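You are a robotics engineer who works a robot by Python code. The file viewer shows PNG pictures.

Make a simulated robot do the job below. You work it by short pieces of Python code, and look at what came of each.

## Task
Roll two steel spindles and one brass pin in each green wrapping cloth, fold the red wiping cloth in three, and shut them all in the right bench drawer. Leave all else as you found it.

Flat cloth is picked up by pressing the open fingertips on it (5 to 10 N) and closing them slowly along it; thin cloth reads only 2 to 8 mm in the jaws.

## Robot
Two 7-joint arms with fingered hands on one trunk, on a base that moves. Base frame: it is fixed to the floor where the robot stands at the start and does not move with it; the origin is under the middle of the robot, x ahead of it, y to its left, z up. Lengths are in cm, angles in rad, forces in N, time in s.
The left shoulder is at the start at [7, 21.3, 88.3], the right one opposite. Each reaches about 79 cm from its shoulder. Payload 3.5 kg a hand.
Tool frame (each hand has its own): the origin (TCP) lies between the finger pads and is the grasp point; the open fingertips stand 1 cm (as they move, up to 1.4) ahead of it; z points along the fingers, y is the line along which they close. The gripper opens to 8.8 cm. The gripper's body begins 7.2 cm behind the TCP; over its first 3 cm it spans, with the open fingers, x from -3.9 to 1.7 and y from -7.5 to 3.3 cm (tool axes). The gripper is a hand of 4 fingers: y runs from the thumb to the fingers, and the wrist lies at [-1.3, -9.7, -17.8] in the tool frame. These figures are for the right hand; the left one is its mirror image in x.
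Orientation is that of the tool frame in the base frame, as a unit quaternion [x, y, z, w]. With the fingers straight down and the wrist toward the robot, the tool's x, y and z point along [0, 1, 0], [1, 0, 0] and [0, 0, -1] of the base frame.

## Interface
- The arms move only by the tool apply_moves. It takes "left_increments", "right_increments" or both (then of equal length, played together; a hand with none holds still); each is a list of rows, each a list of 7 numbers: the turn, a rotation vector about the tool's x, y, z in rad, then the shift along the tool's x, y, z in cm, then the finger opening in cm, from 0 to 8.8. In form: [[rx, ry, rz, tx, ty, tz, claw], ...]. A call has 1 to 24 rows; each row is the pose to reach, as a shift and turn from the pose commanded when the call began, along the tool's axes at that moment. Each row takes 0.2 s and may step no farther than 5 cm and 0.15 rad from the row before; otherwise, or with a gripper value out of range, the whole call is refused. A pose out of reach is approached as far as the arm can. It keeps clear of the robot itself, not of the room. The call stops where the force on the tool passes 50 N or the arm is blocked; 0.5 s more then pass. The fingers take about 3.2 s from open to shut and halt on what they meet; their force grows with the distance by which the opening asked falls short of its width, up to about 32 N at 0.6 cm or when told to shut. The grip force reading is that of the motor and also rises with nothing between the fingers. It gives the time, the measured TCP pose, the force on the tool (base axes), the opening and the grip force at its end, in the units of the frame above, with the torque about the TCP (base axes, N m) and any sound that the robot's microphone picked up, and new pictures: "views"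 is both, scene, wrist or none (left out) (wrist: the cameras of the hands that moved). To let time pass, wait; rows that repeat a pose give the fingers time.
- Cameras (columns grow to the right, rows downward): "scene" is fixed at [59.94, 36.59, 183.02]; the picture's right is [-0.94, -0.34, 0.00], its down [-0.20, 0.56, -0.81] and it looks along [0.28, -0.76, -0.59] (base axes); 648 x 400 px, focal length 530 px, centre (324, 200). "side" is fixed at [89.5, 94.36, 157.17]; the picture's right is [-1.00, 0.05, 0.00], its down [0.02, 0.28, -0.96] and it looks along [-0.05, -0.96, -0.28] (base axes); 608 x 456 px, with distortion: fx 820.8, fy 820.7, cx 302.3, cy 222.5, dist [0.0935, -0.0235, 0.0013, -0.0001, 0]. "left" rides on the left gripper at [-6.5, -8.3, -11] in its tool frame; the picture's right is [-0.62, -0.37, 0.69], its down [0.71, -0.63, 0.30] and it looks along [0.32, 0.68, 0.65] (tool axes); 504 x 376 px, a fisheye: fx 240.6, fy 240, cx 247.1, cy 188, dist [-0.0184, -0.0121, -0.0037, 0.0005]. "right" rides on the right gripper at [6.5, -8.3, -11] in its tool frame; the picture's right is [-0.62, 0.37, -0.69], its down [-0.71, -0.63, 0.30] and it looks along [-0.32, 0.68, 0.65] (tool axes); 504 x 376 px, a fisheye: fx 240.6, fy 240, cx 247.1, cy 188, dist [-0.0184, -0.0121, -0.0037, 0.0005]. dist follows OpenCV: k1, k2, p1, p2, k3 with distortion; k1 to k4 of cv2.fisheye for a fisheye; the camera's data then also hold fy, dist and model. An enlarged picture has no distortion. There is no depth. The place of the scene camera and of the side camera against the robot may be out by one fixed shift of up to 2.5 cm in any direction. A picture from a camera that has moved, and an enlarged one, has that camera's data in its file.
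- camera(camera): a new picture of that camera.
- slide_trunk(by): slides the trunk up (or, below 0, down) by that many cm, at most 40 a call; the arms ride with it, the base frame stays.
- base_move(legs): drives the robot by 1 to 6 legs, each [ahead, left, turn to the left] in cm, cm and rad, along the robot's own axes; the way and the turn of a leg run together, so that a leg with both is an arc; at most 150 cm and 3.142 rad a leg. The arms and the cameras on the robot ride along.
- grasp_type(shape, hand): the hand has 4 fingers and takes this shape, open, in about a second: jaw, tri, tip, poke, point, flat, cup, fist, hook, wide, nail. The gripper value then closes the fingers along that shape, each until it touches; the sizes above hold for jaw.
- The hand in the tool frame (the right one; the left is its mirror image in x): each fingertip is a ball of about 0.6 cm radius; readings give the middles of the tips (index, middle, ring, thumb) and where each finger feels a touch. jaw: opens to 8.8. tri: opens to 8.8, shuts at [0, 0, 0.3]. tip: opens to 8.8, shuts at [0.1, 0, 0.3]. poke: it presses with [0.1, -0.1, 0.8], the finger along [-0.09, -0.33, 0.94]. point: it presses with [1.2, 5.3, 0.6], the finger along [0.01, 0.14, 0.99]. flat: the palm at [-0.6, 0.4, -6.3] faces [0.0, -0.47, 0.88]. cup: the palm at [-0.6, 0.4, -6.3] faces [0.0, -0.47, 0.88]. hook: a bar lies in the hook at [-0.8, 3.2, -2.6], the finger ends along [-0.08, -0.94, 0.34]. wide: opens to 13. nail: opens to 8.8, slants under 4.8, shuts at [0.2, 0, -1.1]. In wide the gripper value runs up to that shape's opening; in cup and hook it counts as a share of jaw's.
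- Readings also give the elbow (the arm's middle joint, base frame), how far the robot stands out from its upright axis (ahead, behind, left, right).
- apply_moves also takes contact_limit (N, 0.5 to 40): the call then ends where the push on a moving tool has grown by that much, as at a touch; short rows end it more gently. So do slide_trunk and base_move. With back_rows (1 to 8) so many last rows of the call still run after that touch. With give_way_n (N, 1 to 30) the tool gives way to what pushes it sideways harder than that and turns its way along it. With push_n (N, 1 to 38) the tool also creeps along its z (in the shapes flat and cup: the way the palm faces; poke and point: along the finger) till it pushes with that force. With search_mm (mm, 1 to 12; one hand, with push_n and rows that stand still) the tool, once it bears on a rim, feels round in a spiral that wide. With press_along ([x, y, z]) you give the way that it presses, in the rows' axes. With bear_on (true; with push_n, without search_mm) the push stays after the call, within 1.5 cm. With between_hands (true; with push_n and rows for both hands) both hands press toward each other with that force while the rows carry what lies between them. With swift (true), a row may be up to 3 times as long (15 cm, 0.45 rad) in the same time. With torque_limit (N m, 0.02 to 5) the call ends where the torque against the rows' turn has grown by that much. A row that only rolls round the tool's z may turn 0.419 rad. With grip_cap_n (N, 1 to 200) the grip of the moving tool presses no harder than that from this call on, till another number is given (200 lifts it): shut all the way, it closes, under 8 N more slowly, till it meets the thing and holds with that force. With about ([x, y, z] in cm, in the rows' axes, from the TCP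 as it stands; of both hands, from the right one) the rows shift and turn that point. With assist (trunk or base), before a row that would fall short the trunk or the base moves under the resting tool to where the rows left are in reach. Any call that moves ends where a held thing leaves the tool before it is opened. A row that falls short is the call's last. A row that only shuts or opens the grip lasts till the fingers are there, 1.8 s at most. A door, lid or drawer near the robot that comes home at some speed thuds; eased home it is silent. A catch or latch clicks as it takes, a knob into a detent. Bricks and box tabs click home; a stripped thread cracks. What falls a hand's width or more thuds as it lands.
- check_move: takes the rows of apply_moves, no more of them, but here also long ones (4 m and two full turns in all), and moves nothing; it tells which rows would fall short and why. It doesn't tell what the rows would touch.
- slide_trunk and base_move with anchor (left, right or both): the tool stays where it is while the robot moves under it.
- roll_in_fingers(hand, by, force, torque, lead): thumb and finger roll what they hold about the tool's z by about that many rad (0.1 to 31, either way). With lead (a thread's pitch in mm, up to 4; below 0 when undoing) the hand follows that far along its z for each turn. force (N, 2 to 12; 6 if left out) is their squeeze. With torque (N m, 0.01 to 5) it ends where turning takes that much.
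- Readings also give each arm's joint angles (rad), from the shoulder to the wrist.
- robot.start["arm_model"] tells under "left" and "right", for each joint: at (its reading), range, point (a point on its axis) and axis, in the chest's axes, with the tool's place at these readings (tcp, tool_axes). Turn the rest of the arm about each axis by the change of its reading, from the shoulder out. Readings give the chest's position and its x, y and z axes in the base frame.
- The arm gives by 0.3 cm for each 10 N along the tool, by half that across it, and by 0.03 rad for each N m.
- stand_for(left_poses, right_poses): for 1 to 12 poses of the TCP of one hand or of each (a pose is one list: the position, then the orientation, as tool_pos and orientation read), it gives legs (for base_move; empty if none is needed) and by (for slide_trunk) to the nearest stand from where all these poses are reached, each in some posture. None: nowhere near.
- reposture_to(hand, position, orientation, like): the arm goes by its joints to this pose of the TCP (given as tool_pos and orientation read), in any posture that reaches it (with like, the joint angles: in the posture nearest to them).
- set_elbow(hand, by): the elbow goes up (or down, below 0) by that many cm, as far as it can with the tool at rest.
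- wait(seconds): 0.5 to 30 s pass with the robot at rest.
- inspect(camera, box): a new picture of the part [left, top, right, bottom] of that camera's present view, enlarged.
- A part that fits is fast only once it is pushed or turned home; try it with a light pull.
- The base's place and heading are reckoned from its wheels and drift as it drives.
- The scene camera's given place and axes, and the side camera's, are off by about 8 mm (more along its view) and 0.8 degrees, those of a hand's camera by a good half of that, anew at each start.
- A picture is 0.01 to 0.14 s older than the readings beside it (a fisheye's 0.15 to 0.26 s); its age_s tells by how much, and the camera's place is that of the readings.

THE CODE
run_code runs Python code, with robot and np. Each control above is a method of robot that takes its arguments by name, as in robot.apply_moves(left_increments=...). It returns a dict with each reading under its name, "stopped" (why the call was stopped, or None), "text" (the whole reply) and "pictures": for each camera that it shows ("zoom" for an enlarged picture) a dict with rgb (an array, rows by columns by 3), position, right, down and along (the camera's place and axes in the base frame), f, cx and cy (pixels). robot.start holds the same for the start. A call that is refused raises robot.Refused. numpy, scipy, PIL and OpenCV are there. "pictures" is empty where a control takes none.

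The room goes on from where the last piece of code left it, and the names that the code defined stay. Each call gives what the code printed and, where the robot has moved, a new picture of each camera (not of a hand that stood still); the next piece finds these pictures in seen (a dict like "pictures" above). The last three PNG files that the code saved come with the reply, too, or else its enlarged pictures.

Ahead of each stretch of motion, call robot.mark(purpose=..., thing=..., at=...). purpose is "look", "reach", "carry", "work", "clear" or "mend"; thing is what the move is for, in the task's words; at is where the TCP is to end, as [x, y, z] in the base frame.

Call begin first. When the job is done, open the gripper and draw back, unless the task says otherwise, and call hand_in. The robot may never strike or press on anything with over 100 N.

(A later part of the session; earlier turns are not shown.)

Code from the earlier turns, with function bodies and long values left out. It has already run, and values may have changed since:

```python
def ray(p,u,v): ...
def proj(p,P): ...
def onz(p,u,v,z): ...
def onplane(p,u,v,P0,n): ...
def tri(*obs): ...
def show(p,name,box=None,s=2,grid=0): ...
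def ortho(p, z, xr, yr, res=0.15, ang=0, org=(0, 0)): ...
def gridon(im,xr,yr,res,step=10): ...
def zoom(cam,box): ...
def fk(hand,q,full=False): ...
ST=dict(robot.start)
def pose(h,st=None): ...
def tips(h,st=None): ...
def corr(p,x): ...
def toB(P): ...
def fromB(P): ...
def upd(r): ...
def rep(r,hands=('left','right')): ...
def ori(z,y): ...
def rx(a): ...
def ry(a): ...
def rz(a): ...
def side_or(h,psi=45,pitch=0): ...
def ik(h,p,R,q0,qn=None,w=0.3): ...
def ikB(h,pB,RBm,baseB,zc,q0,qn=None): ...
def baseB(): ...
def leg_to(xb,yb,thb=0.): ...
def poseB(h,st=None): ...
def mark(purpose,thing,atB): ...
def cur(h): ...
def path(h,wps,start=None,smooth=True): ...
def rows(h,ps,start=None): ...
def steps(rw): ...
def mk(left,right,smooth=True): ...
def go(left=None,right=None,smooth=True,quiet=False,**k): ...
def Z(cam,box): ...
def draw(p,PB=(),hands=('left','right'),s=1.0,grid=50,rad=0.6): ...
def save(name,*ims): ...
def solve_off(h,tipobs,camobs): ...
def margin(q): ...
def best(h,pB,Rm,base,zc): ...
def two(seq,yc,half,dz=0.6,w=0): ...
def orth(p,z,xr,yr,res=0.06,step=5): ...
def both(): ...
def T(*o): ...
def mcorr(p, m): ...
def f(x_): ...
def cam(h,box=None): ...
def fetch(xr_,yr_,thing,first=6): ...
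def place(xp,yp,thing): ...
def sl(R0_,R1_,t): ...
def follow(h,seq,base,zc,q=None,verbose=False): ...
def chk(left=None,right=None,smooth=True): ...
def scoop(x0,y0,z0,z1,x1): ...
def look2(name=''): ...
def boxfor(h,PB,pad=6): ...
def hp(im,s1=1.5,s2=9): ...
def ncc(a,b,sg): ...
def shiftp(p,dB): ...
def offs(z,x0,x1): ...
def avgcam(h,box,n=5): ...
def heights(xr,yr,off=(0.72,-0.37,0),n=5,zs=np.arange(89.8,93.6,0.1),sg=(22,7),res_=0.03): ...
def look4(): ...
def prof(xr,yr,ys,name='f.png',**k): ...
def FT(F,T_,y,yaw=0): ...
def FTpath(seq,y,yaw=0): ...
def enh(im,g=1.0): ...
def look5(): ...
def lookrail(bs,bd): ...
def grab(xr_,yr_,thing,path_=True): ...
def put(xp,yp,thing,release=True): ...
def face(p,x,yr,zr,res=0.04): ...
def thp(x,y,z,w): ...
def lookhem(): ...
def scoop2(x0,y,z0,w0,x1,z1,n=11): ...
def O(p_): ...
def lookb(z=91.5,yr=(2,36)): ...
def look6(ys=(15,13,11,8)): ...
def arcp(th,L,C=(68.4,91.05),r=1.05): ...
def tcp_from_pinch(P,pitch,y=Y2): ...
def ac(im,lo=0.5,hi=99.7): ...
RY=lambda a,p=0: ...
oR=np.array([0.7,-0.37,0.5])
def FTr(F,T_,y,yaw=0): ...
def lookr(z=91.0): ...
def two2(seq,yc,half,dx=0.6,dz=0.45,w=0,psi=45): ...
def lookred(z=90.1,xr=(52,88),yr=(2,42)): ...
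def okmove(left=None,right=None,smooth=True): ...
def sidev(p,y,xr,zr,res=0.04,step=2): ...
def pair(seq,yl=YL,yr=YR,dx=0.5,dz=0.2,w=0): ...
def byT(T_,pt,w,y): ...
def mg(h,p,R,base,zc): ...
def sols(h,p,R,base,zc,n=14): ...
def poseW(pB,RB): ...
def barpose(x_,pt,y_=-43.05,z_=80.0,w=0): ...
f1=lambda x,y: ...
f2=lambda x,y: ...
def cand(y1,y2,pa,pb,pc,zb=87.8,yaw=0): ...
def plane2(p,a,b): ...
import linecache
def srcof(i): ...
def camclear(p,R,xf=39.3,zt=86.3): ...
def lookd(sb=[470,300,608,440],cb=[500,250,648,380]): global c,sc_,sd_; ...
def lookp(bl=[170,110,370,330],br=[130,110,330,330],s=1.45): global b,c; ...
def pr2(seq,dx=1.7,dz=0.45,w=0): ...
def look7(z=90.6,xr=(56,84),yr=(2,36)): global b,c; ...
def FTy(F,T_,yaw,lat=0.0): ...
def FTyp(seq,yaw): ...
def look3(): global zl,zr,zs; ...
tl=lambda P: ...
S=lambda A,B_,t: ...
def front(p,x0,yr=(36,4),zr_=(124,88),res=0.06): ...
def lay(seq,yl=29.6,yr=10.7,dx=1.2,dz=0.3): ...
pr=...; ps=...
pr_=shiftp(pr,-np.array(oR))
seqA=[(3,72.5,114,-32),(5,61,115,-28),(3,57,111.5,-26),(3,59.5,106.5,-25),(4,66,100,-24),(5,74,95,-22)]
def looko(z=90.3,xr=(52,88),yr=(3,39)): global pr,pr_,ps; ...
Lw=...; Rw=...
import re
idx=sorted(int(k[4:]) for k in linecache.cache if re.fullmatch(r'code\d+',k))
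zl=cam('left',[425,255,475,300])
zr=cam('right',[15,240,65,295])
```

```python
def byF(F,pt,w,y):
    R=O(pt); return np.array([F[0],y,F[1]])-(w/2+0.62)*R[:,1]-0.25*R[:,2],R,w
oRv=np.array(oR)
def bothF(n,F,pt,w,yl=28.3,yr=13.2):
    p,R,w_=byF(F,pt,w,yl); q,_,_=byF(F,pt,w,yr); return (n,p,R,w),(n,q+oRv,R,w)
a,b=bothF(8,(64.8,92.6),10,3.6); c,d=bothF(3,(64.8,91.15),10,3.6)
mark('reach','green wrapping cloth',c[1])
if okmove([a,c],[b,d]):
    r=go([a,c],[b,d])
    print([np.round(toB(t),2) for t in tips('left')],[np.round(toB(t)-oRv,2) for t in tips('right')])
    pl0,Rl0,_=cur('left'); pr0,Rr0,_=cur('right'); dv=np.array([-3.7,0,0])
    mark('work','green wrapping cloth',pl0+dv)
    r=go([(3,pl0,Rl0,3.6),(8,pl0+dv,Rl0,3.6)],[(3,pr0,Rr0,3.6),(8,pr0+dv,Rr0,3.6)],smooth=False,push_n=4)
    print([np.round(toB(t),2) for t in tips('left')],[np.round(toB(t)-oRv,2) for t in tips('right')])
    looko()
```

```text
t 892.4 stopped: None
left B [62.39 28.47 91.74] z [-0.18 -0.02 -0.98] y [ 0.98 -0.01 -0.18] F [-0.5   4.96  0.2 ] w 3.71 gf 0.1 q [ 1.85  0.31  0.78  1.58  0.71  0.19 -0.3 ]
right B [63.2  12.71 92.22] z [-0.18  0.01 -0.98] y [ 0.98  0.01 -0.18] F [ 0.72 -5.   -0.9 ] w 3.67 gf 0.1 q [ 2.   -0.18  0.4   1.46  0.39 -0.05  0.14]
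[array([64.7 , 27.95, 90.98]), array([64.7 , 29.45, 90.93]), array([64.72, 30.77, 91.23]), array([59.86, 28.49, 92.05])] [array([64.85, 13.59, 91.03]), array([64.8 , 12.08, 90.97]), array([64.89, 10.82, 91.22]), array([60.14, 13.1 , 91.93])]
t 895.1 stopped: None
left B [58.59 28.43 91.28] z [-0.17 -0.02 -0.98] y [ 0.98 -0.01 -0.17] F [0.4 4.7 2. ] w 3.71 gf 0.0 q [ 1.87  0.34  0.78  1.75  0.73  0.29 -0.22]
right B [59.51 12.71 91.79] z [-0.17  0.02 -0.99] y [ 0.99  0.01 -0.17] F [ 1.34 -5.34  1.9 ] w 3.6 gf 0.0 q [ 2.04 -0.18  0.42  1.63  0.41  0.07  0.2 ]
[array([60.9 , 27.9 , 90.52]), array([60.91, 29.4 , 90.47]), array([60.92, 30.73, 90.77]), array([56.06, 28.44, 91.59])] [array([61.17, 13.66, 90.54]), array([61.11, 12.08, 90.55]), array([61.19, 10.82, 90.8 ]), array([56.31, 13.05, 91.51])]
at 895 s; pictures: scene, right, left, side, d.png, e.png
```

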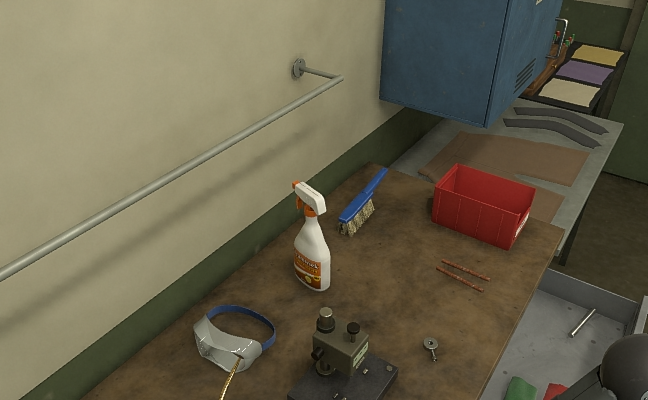

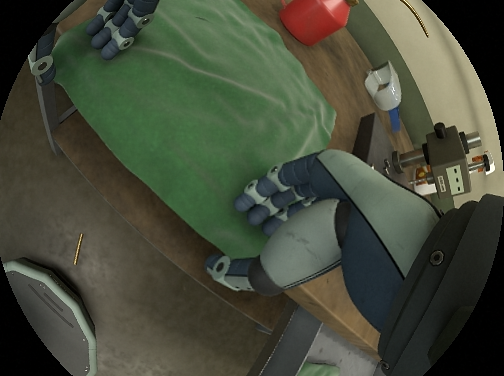

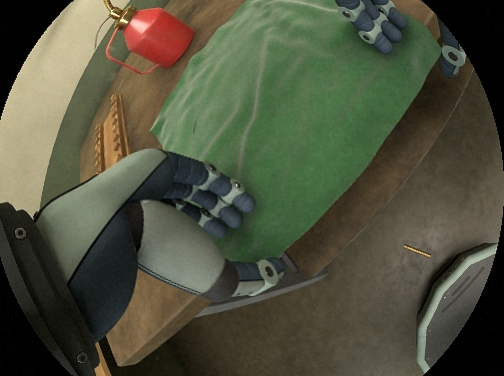

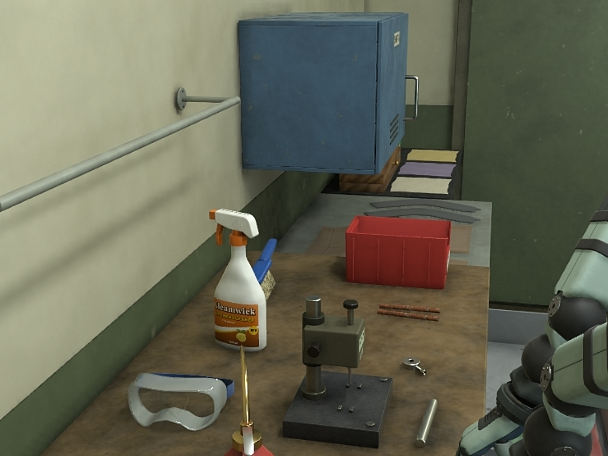

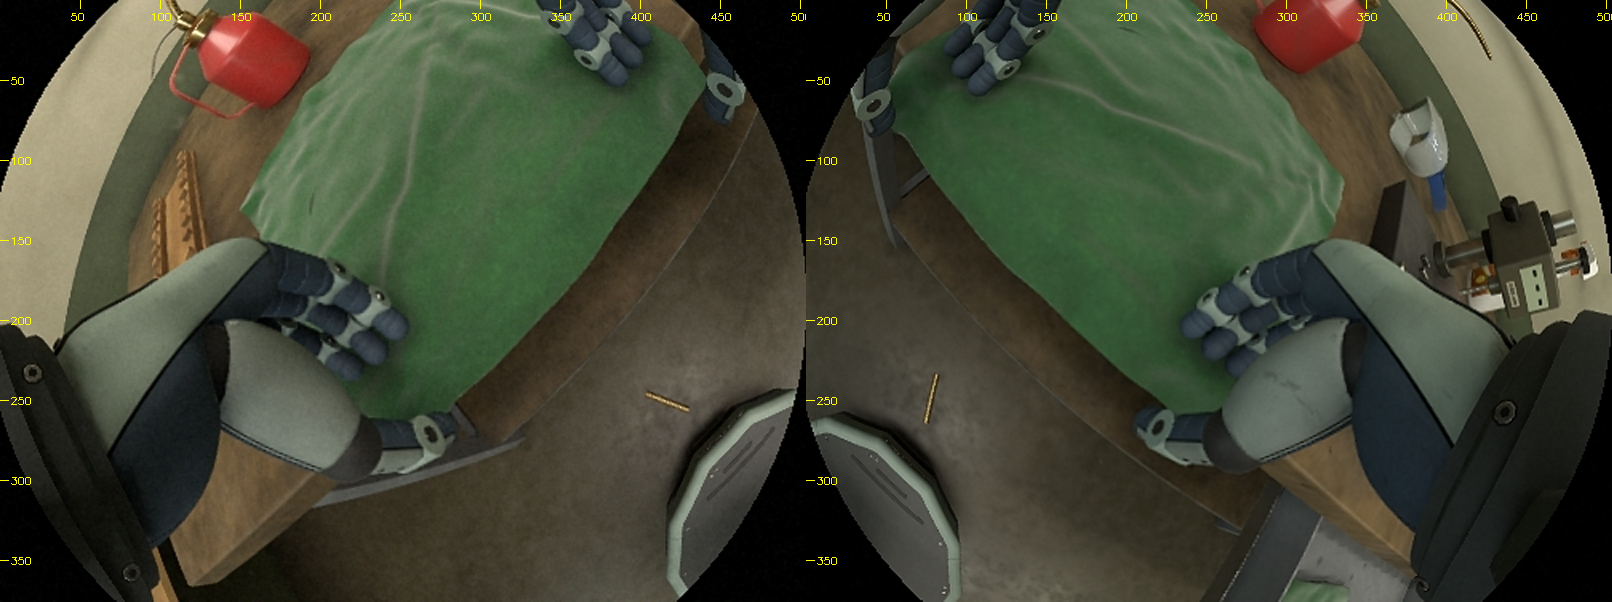

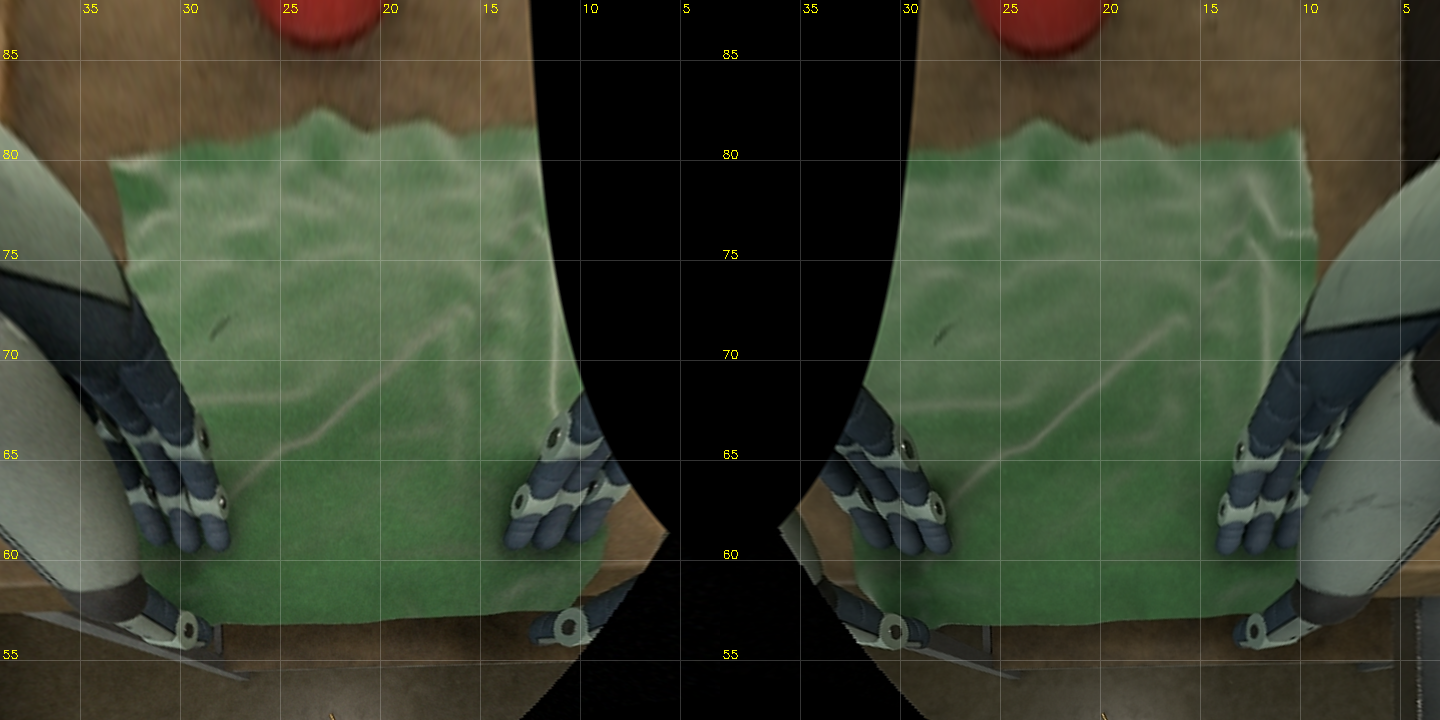

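```python
pl0,Rl0,_=cur('left'); pr0,Rr0,_=cur('right')
Lw=[(2,pl0+[0,0.3,1.6],Rl0,3.6),(4,(56,28,96.5),RY(-18,6),3.6),(8,(52,17.5,96),RY(-62,0),3.6)]
Rw=[(2,pr0+[0,-0.8,1.6],Rr0,3.6),(4,(57,4,98),O(6),3.6),(8,(51,-7,101),O(0),3.6)]
chk(Lw,Rw)
for zc in (53,):
    print(ikB('left',(45.4,20.8,1.0),RY(-65),(0,22),zc,ST['left_joint angles'])[:2])
mark('mend','brass pin',(45.4,20.8,1))
if okmove(Lw,Rw):
    r=go(Lw,Rw)
    r=upd(robot.base_move(legs=[leg_to(0,22)])); rep(r); print(baseB(),toB(ST['left_elbow']),toB(ST['right_elbow']))
    ps=cam('left'); pr=cam('right'); save('d.png',draw(ps,s=1.6,hands=()),draw(pr,s=1.6,hands=()))
    save('e.png',orth(shiftp(pr,-oRv),86,(26,66),(-25,15),0.06),orth(ps,0.6,(30,66),(3,39),0.06))
```

```text
{'left_increments': (14, (2.05, 0.097)), 'right_increments': (14, (2.85, 0.017))} ['every row is in reach']
(array([ 1.36,  0.02,  0.46,  1.24, -0.17,  0.09, -1.3 ]), np.float64(0.00023451923709254255))
t 899.2 stopped: None
left B [52.22 17.27 95.64] z [ 0.    0.02 -1.  ] y [ 0.47 -0.88 -0.02] F [ 0.6   0.07 -0.1 ] w 3.77 gf 0.1 q [ 1.94  0.36  0.8   1.93  0.3   0.14 -1.18]
right B [ 50.85  -6.71 101.26] z [-0.01 -0.02 -1.  ] y [ 1.   -0.01 -0.01] F [-0.24 -0.59 -0.6 ] w 3.71 gf 0.0 q [ 2.53  0.32  0.09  2.35  0.22  0.46 -0.19]
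t 901.0 stopped: None
left B [45.23 22.68 95.6 ] z [ 0.    0.02 -1.  ] y [ 0.48 -0.88 -0.02] F [ 0.78 -0.19  0.2 ] w 3.77 gf 0.0 q [ 1.94  0.36  0.8   1.93  0.3   0.14 -1.18]
right B [ 43.96  -1.29 101.28] z [-0.01 -0.02 -1.  ] y [ 1.   -0.   -0.01] F [-1.02 -1.13 -1.1 ] w 3.71 gf 0.0 q [ 2.53  0.32  0.09  2.35  0.22  0.46 -0.19]
[-0.08 21.64  0.  ] [ 34.02  51.64 133.59] [ 25.24  -8.37 146.61]
at 901 s; pictures: scene, right, left, side, d.png, e.png
```

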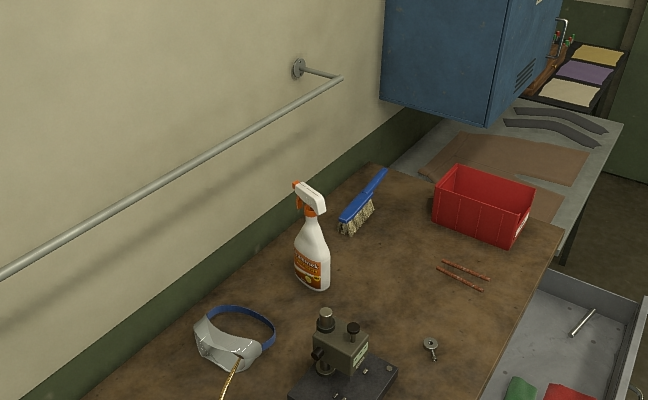

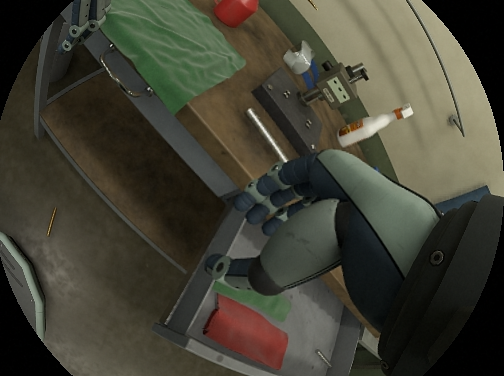

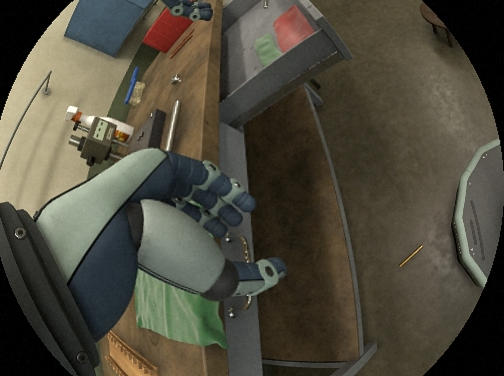

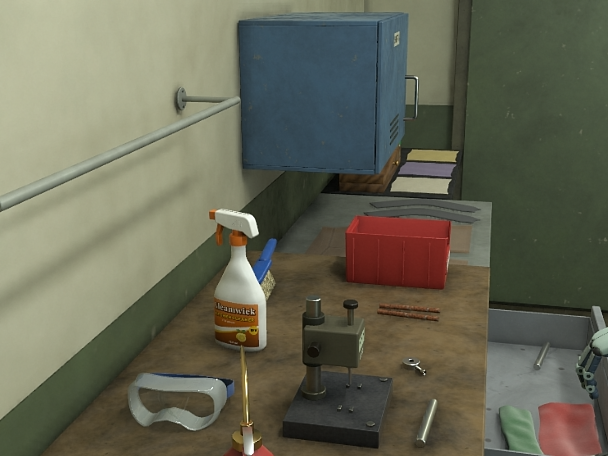

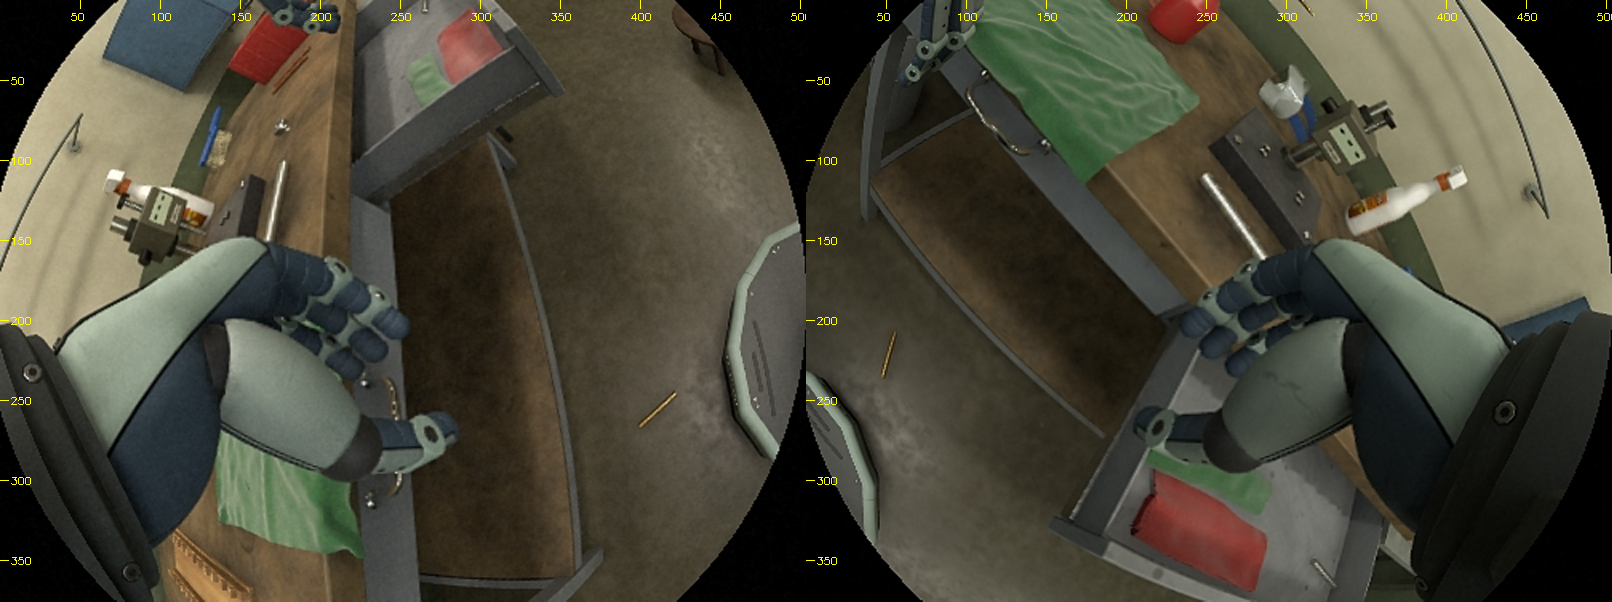

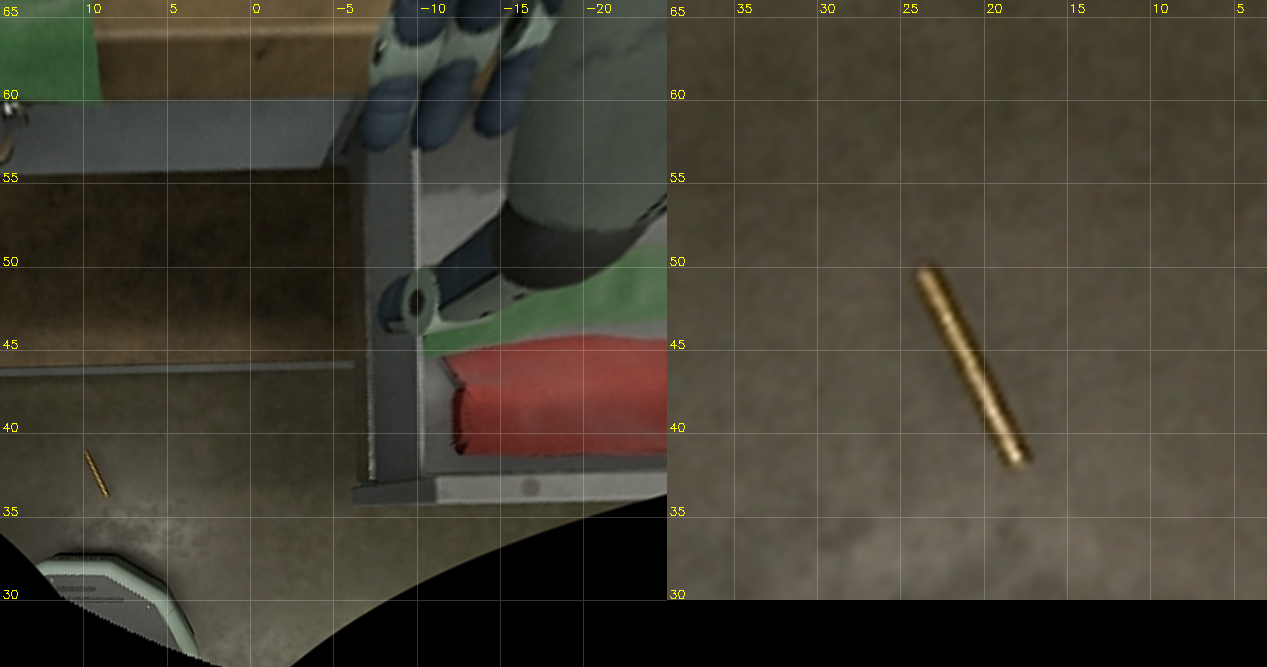

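```python
Lw=[(6,(44.6,20.8,84),RY(-65),3.6)]; Rw=[(6,(43.5,3.0,101),O(0),3.6)]
mark('mend','brass pin',(44.6,20.8,12))
if okmove(Lw,Rw):
    r=go(Lw,Rw); print(toB(ST['left_elbow']),toB(ST['right_elbow']))
    r=upd(robot.slide_trunk(by=-36)); rep(r)
    if r['stopped'] is None:
        r=upd(robot.slide_trunk(by=-36)); rep(r)
    print(toB(ST['chest position']),toB(ST['left_elbow']),toB(ST['right_elbow']))
    ps=cam('left'); pr=cam('right'); save('d.png',draw(ps,s=1.6,hands=('left',)),draw(pr,s=1.6,hands=()))
    save('e.png',orth(ps,0.7,(34,56),(10,32),0.035,2),orth(shiftp(pr,-oRv),0.7,(34,56),(10,32),0.035,2))
```

```text
t 903.1 stopped: None
left B [44.63 20.83 84.1 ] z [-0.  0. -1.] y [ 0.42 -0.91 -0.  ] F [0.93 0.38 0.  ] w 3.77 gf 0.1 q [ 1.62  0.25  0.72  1.69  0.1   0.19 -1.38]
right B [ 43.57   2.92 101.01] z [ 0. -0. -1.] y [ 1. -0.  0.] F [-0.13 -0.98 -0.3 ] w 3.71 gf 0.1 q [2.5  0.18 0.21 2.38 0.28 0.5  0.02]
[ 36.07  48.58 124.52] [ 26.47  -4.29 146.7 ]
t 908.0 stopped: None
left B [44.6  20.75 48.18] z [-0.  0. -1.] y [ 0.42 -0.91 -0.  ] F [0.7 0.1 0.5] w 3.77 gf 0.0 q [ 1.62  0.25  0.73  1.68  0.11  0.19 -1.38]
right B [43.48  2.95 65.11] z [ 0. -0. -1.] y [ 1. -0.  0.] F [ 0.13 -0.8  -0.6 ] w 3.71 gf 0.0 q [2.5  0.19 0.21 2.38 0.29 0.5  0.02]
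t 912.8 stopped: None
left B [44.56 20.79 12.14] z [-0.  0. -1.] y [ 0.42 -0.91 -0.  ] F [1.18 0.24 0.4 ] w 3.77 gf 0.1 q [ 1.62  0.25  0.73  1.68  0.11  0.18 -1.38]
right B [43.42  2.98 29.06] z [ 0. -0. -1.] y [ 1. -0.  0.] F [-0.26 -0.18 -0.4 ] w 3.71 gf 0.1 q [2.5  0.19 0.21 2.37 0.29 0.5  0.02]
[ 0.05 21.83 53.13] [36.04 48.6  52.39] [26.58 -4.36 74.68]
at 913 s; pictures: scene, right, left, side, d.png, e.png
```

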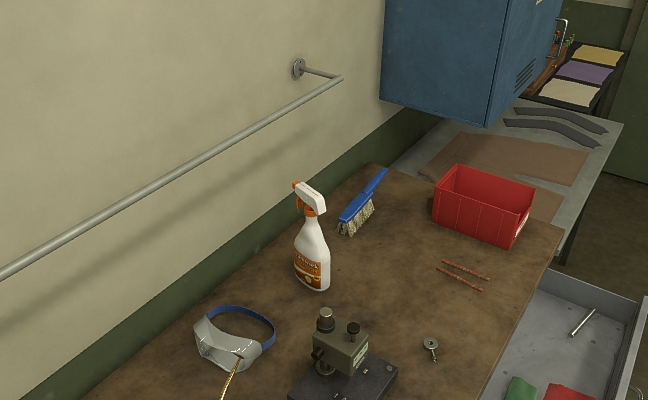

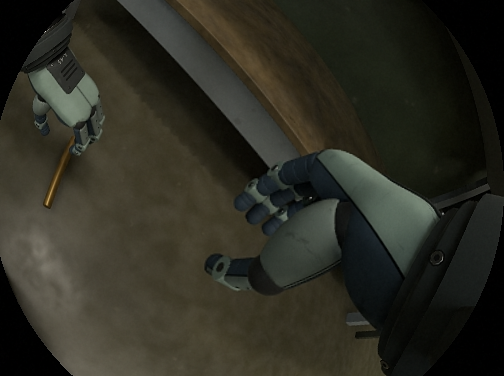

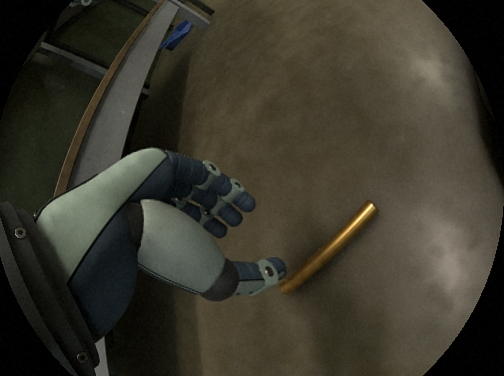

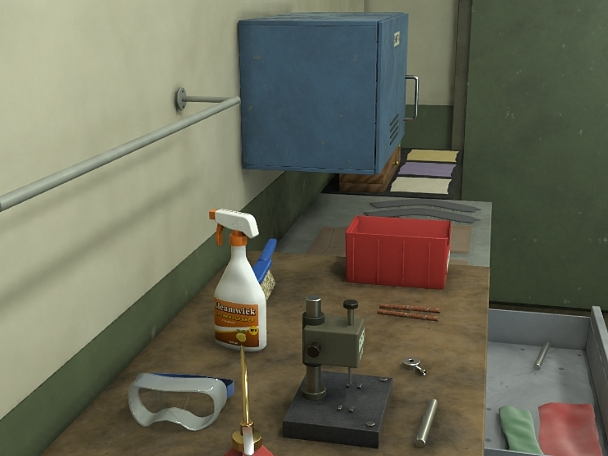

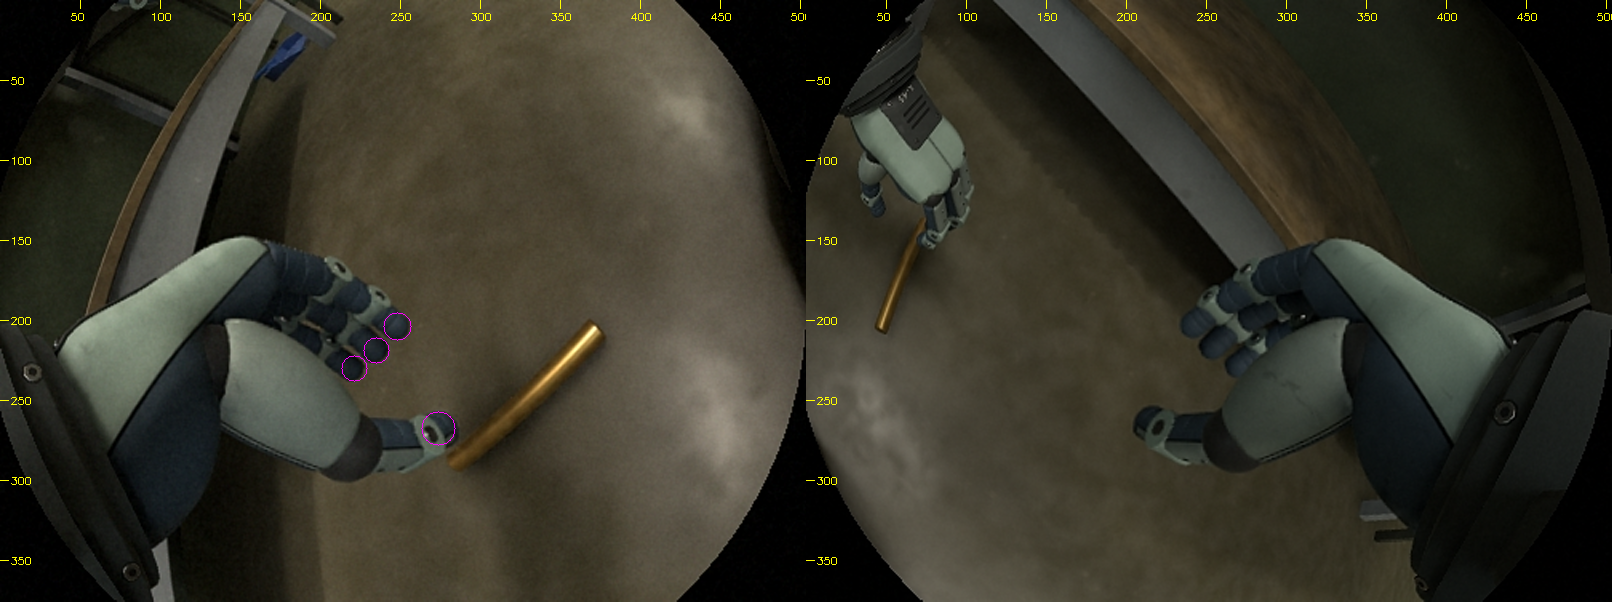

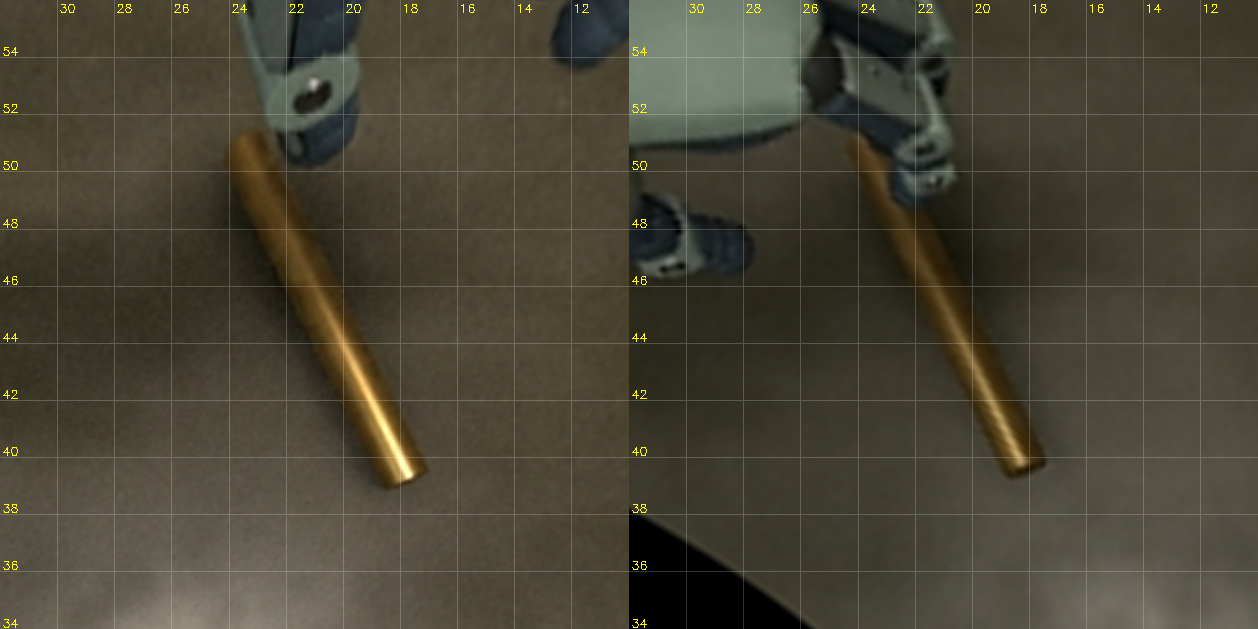

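```python
n_=0
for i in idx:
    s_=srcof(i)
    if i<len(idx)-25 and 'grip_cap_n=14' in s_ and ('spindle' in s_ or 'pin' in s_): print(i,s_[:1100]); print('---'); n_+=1
print(idx[-1])
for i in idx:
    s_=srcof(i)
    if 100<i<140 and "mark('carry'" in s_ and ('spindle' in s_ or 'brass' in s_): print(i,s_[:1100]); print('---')
```

```text
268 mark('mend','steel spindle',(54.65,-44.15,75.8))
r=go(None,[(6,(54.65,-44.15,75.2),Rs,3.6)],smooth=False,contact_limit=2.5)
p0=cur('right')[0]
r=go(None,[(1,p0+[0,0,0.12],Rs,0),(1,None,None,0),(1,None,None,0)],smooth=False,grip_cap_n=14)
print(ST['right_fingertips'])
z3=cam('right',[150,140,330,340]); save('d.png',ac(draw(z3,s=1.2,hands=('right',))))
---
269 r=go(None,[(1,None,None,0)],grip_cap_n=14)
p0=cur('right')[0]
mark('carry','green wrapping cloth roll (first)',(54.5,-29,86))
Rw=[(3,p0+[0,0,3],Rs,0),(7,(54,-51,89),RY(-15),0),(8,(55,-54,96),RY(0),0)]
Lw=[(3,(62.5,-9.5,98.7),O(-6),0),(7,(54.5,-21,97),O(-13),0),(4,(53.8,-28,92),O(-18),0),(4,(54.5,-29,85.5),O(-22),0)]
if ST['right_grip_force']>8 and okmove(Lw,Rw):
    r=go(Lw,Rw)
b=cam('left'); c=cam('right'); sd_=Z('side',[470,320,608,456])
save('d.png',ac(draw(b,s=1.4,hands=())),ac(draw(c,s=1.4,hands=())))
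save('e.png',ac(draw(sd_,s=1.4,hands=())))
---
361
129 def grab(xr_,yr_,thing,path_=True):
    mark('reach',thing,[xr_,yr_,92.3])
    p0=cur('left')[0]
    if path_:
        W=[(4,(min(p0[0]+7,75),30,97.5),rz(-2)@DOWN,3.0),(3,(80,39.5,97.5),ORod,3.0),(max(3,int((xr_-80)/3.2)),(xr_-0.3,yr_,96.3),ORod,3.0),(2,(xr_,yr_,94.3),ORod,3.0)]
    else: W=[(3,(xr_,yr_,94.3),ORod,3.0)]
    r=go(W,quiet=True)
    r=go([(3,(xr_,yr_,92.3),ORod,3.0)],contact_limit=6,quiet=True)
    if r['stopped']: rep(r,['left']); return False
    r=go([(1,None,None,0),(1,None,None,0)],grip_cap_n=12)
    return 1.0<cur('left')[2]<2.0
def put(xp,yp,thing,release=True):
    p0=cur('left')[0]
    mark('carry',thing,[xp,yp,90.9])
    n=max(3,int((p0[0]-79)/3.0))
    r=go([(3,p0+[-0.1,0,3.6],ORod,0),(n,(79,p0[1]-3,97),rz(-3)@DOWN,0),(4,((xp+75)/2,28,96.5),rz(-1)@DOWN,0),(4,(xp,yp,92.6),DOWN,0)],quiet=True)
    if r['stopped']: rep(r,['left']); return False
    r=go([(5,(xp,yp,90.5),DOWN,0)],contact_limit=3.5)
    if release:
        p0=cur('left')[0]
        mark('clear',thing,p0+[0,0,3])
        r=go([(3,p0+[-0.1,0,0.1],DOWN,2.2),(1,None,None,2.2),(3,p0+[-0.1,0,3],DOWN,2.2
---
at 913 s; pictures: none, as the robot has not moved
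```

```python
Rp=RY(-64.9); C=np.array([45.2,20.7,0])-0.2*Rp[:,0]
mark('mend','brass pin',C+[0,0,1])
W=[(6,C+[0,0,2.8],Rp,3.6)]
if okmove(W+[(4,C+[0,0,0.3],Rp,3.6)]):
    r=go(W)
    r=go([(6,C+[0,0,0.2],Rp,3.6)],smooth=False,contact_limit=2.5)
    print([np.round(toB(t),2) for t in tips('left')])
    z3=cam('left',[170,140,370,340]); z4=cam('right',[20,120,140,240]); save('d.png',ac(draw(z3,s=1.4,hands=('left',))),ac(draw(z4,s=1.4,hands=())))
```

```text
t 914.9 stopped: None
left B [45.04 20.59  2.76] z [ 0.   -0.01 -1.  ] y [ 0.42 -0.91  0.01] F [0.81 0.44 0.3 ] w 3.77 gf 0.1 q [ 1.36  0.15  0.66  1.35 -0.04  0.12 -1.47]
t 916.6 stopped: stopped in row 6 (left hand): the force on the tool changed by as much as was asked; the commanded pose now lies on the row's line, as far along as the tool got
left B [45.08 20.66  1.  ] z [-0.  0. -1.] y [ 0.42 -0.91 -0.  ] F [0.62 0.39 1.5 ] w 3.6 gf 0.0 q [ 1.31  0.13  0.64  1.27 -0.06  0.09 -1.47]
left_touch [None, None, None, [-0.22, -2.77, 0.99]]
['left_touch: [-, -, -, [-0.22, -2.77, 0.99]]']
[array([45.65, 18.27,  0.65]), array([47.01, 18.9 ,  0.62]), array([48.18, 19.5 ,  0.94]), array([44.01, 22.91,  0.66])]
at 917 s; pictures: scene, left, side, d.png
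```

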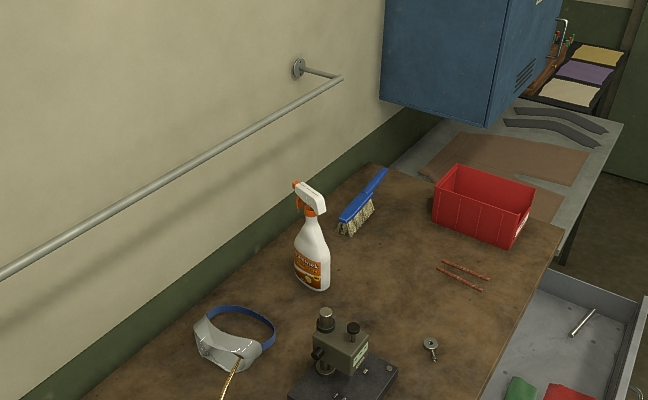

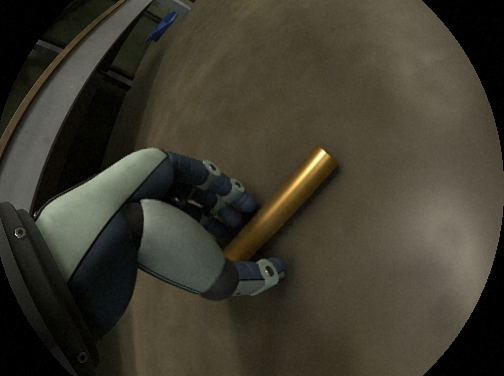

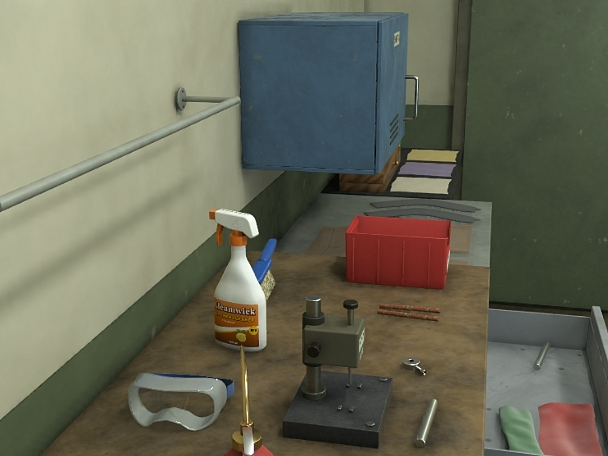

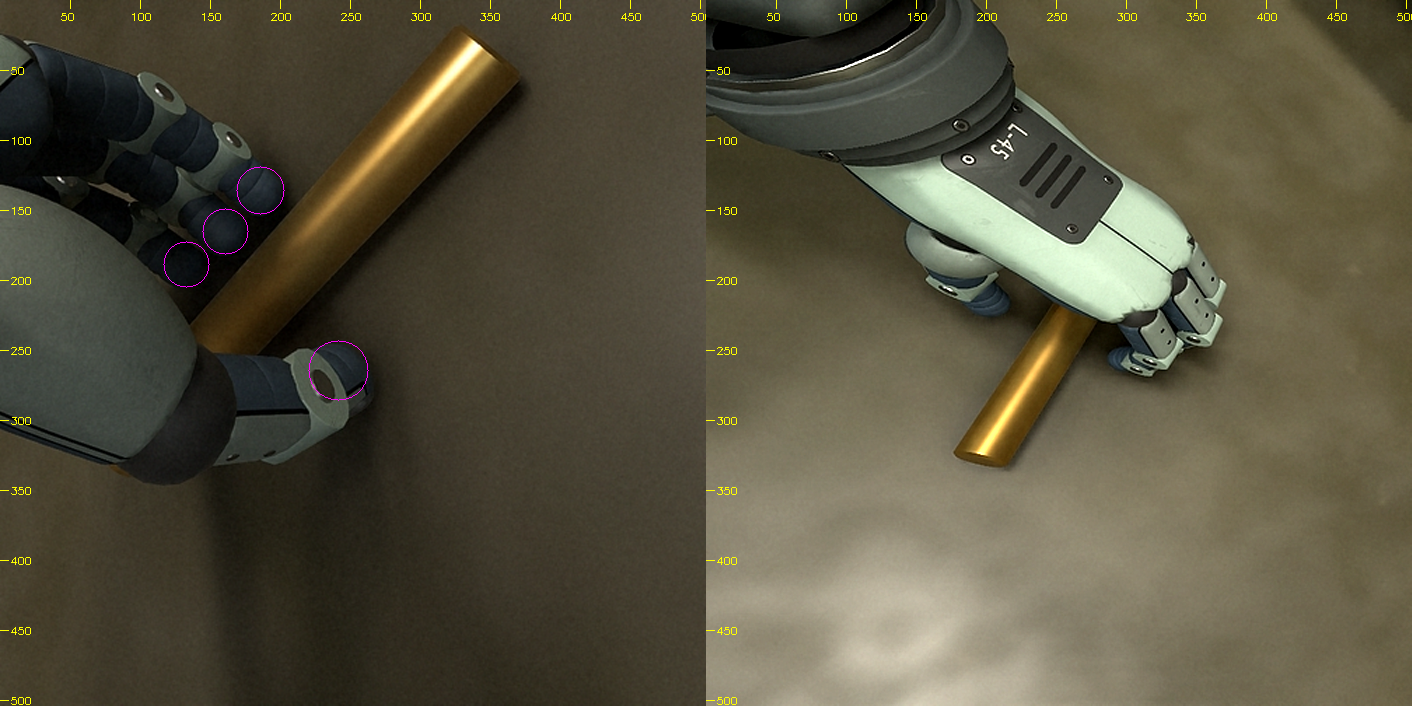

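```python
p0=cur('left')[0]
r=go([(1,p0+[0,0,0.08],Rp,0),(1,None,None,0),(1,None,None,0)],smooth=False,grip_cap_n=16)
print(ST['left_fingertips'])
if 1.0<ST['left_grip_width']<1.7:
    mark('carry','brass pin',(45,22,14))
    r=go([(3,p0+[0,0,2.5],Rp,0),(10,(45.5,23,15),RY(-25),0)])
z3=cam('left',[150,120,370,340]); z4=cam('right',[0,20,200,220]); save('d.png',ac(draw(z3,s=1.4,hands=('left',))),ac(draw(z4,s=1.4,hands=())))
print(ST['left_fingertips'],ST['left_torque'])
```

```text
t 917.7 stopped: None
left B [45.07 20.66  1.03] z [-0. -0. -1.] y [ 0.42 -0.91 -0.  ] F [ 0.59 -0.24  0.8 ] w 1.53 gf 0.0 q [ 1.31  0.13  0.64  1.27 -0.06  0.09 -1.47]
left_touch [None, [0.86, 0.7, 0.26], [2.32, 0.69, 0.1], [-0.09, -1.0, 0.39]]
['left_touch: [-, [0.86, 0.7, 0.26], [2.32, 0.69, 0.1], [-0.09, -1.0, 0.39]]']
[[-0.49, 1.63, 0.38], [0.98, 1.25, 0.24], [2.28, 1.21, -0.05], [-0.01, -1.49, 0.29]]
t 921.3 stopped: None
left B [45.41 22.92 14.97] z [ 0.  0. -1.] y [ 0.91 -0.42  0.  ] F [ 0.77 -0.5   0.  ] w 0.0 gf 3.2 q [ 1.6   0.28  0.95  1.86  0.61  0.7  -0.62]
[[-0.46, 0.67, 0.24], [0.91, 0.26, 0.25], [2.28, 0.29, -0.05], [0.0, -0.25, 0.18]] [0.08, 0.11, 0.02]
at 921 s; pictures: scene, left, side, d.png
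```

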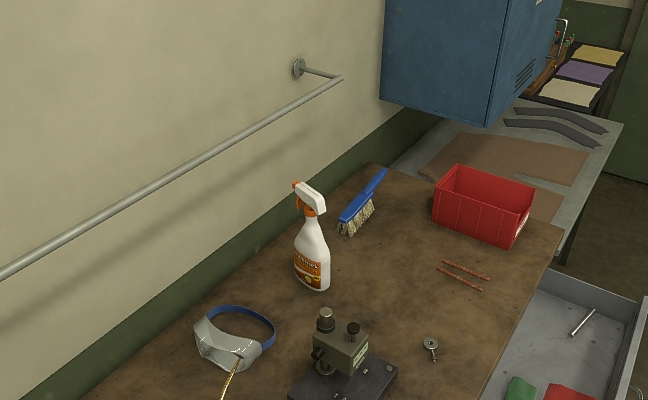

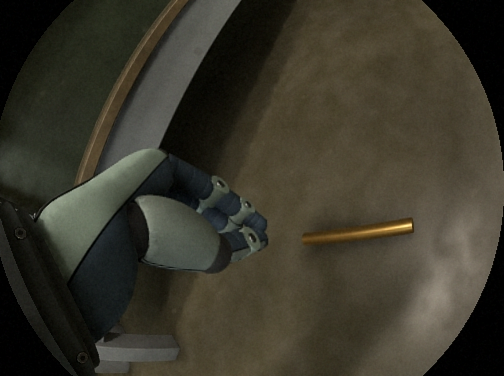

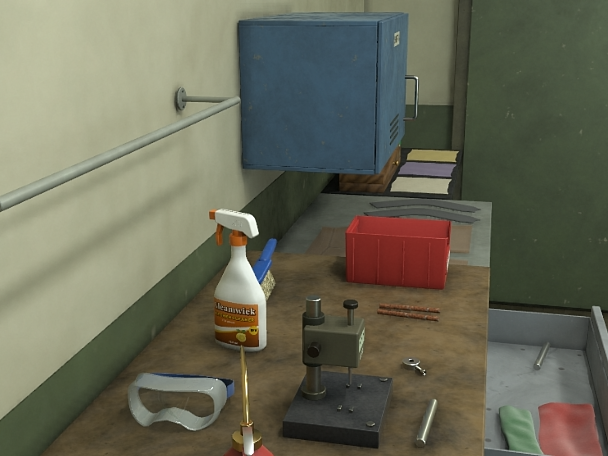

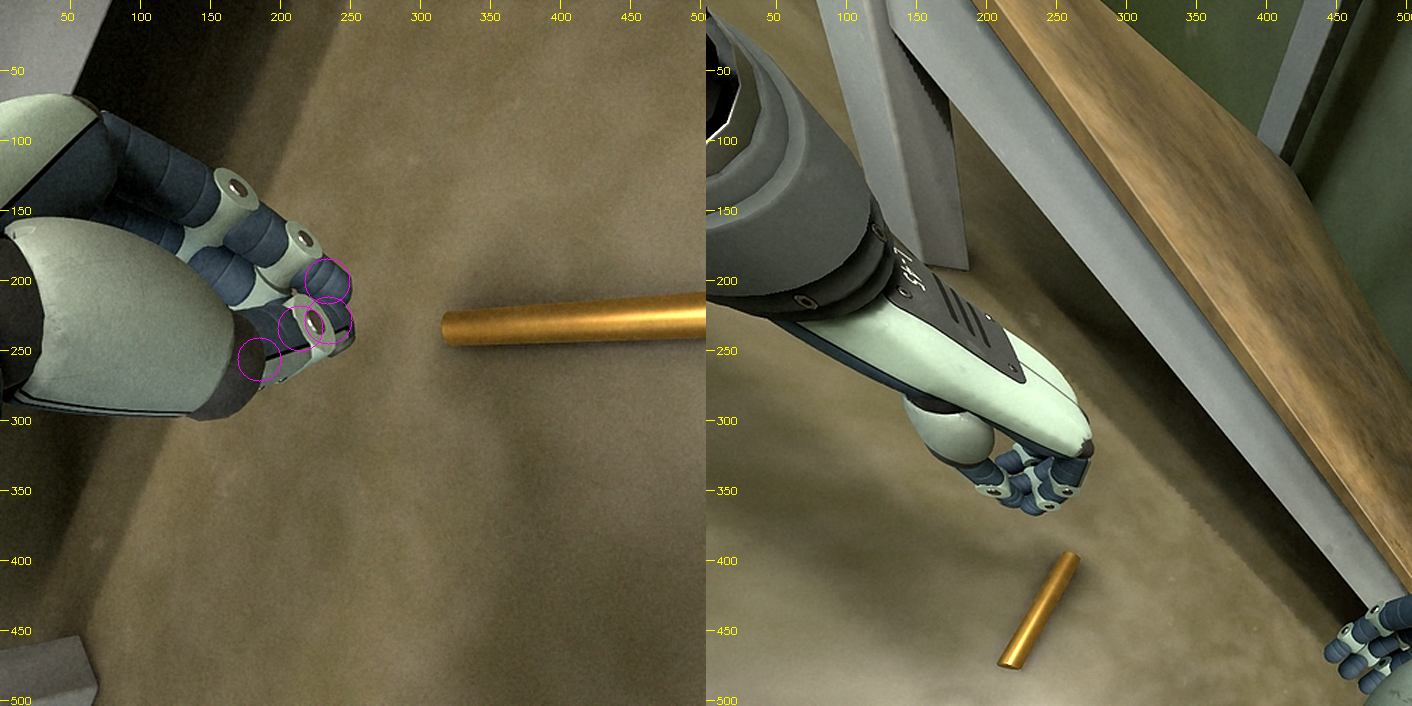

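```python
ps=cam('left'); zl=cam('left',[290,170,430,290])
im=ac(orth(zl,0.75,(34,56),(10,32),0.03,2)); save('d.png',im)
```

```text
at 921 s; pictures: d.png
```

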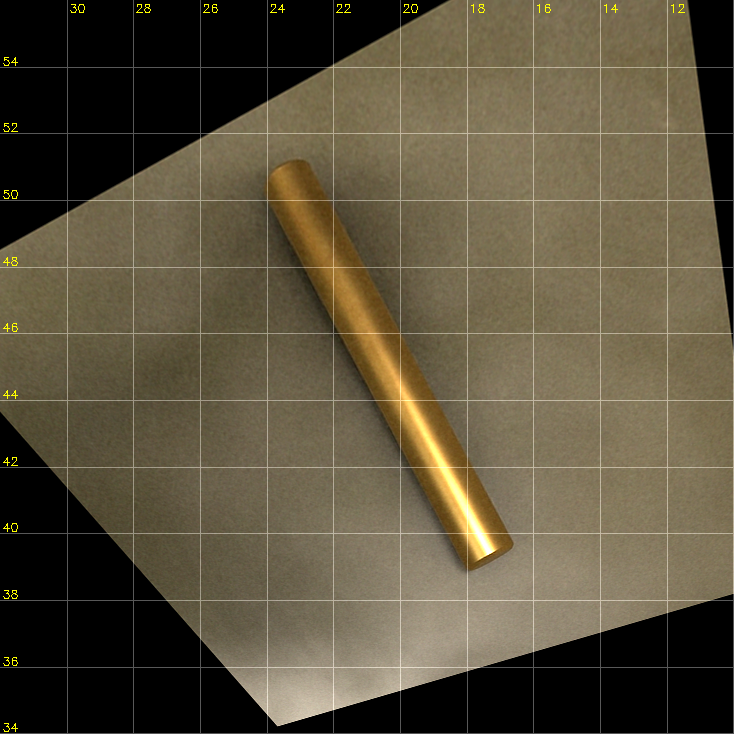

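```python
Rp=RY(-62.5); C=np.array([45.1,20.4,0])-0.2*Rp[:,0]
def shut(h,cap,n=2):
    r=upd(robot.apply_moves(**{h+'_increments':[[0,0,0,0,0,0,0]]*n},grip_cap_n=cap))
    if ST[h+'_grip_force']<0.6*min(cap,30): r=upd(robot.wait(seconds=0.6))
    rep(r,[h]); print(ST[h+'_fingertips']); return r
mark('mend','brass pin',C+[0,0,1])
W=[(7,C+[0,0,5],Rp,3.2),(3,C+[0,0,1.9],Rp,3.2)]
if okmove(W):
    r=go(W,quiet=True)
    r=go([(4,C+[0,0,0.6],Rp,3.2)],smooth=False,contact_limit=2.5)
    shut('left',16)
    z3=cam('left',[170,140,370,340]); z4=cam('right',[20,120,140,240]); save('d.png',ac(draw(z3,s=1.4,hands=('left',))),ac(draw(z4,s=1.4,hands=())))
```

```text
t 925.1 stopped: stopped in row 4 (left hand): the force on the tool changed by as much as was asked; the commanded pose now lies on the row's line, as far along as the tool got
left B [44.89 20.25  1.03] z [-0.  0. -1.] y [ 0.46 -0.89 -0.  ] F [ 1.   -0.23  0.3 ] w 2.89 gf 0.1 q [ 1.31  0.11  0.64  1.29 -0.05  0.15 -1.42]
t 926.9 stopped: None
left B [44.93 20.29  1.04] z [ 0.  0. -1.] y [ 0.46 -0.89 -0.  ] F [1.18 0.97 1.3 ] w 0.82 gf 16.2 q [ 1.31  0.12  0.64  1.29 -0.05  0.15 -1.43]
left_touch [[-0.39, 0.86, 0.32], [0.84, 0.66, 0.27], [2.3, 0.49, 0.14], [-0.14, -0.87, 0.36]]
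[[-0.42, 1.18, 0.3], [0.88, 1.05, 0.22], [2.27, 0.83, -0.05], [-0.12, -1.21, 0.32]]
at 927 s; pictures: scene, left, side, d.png
```

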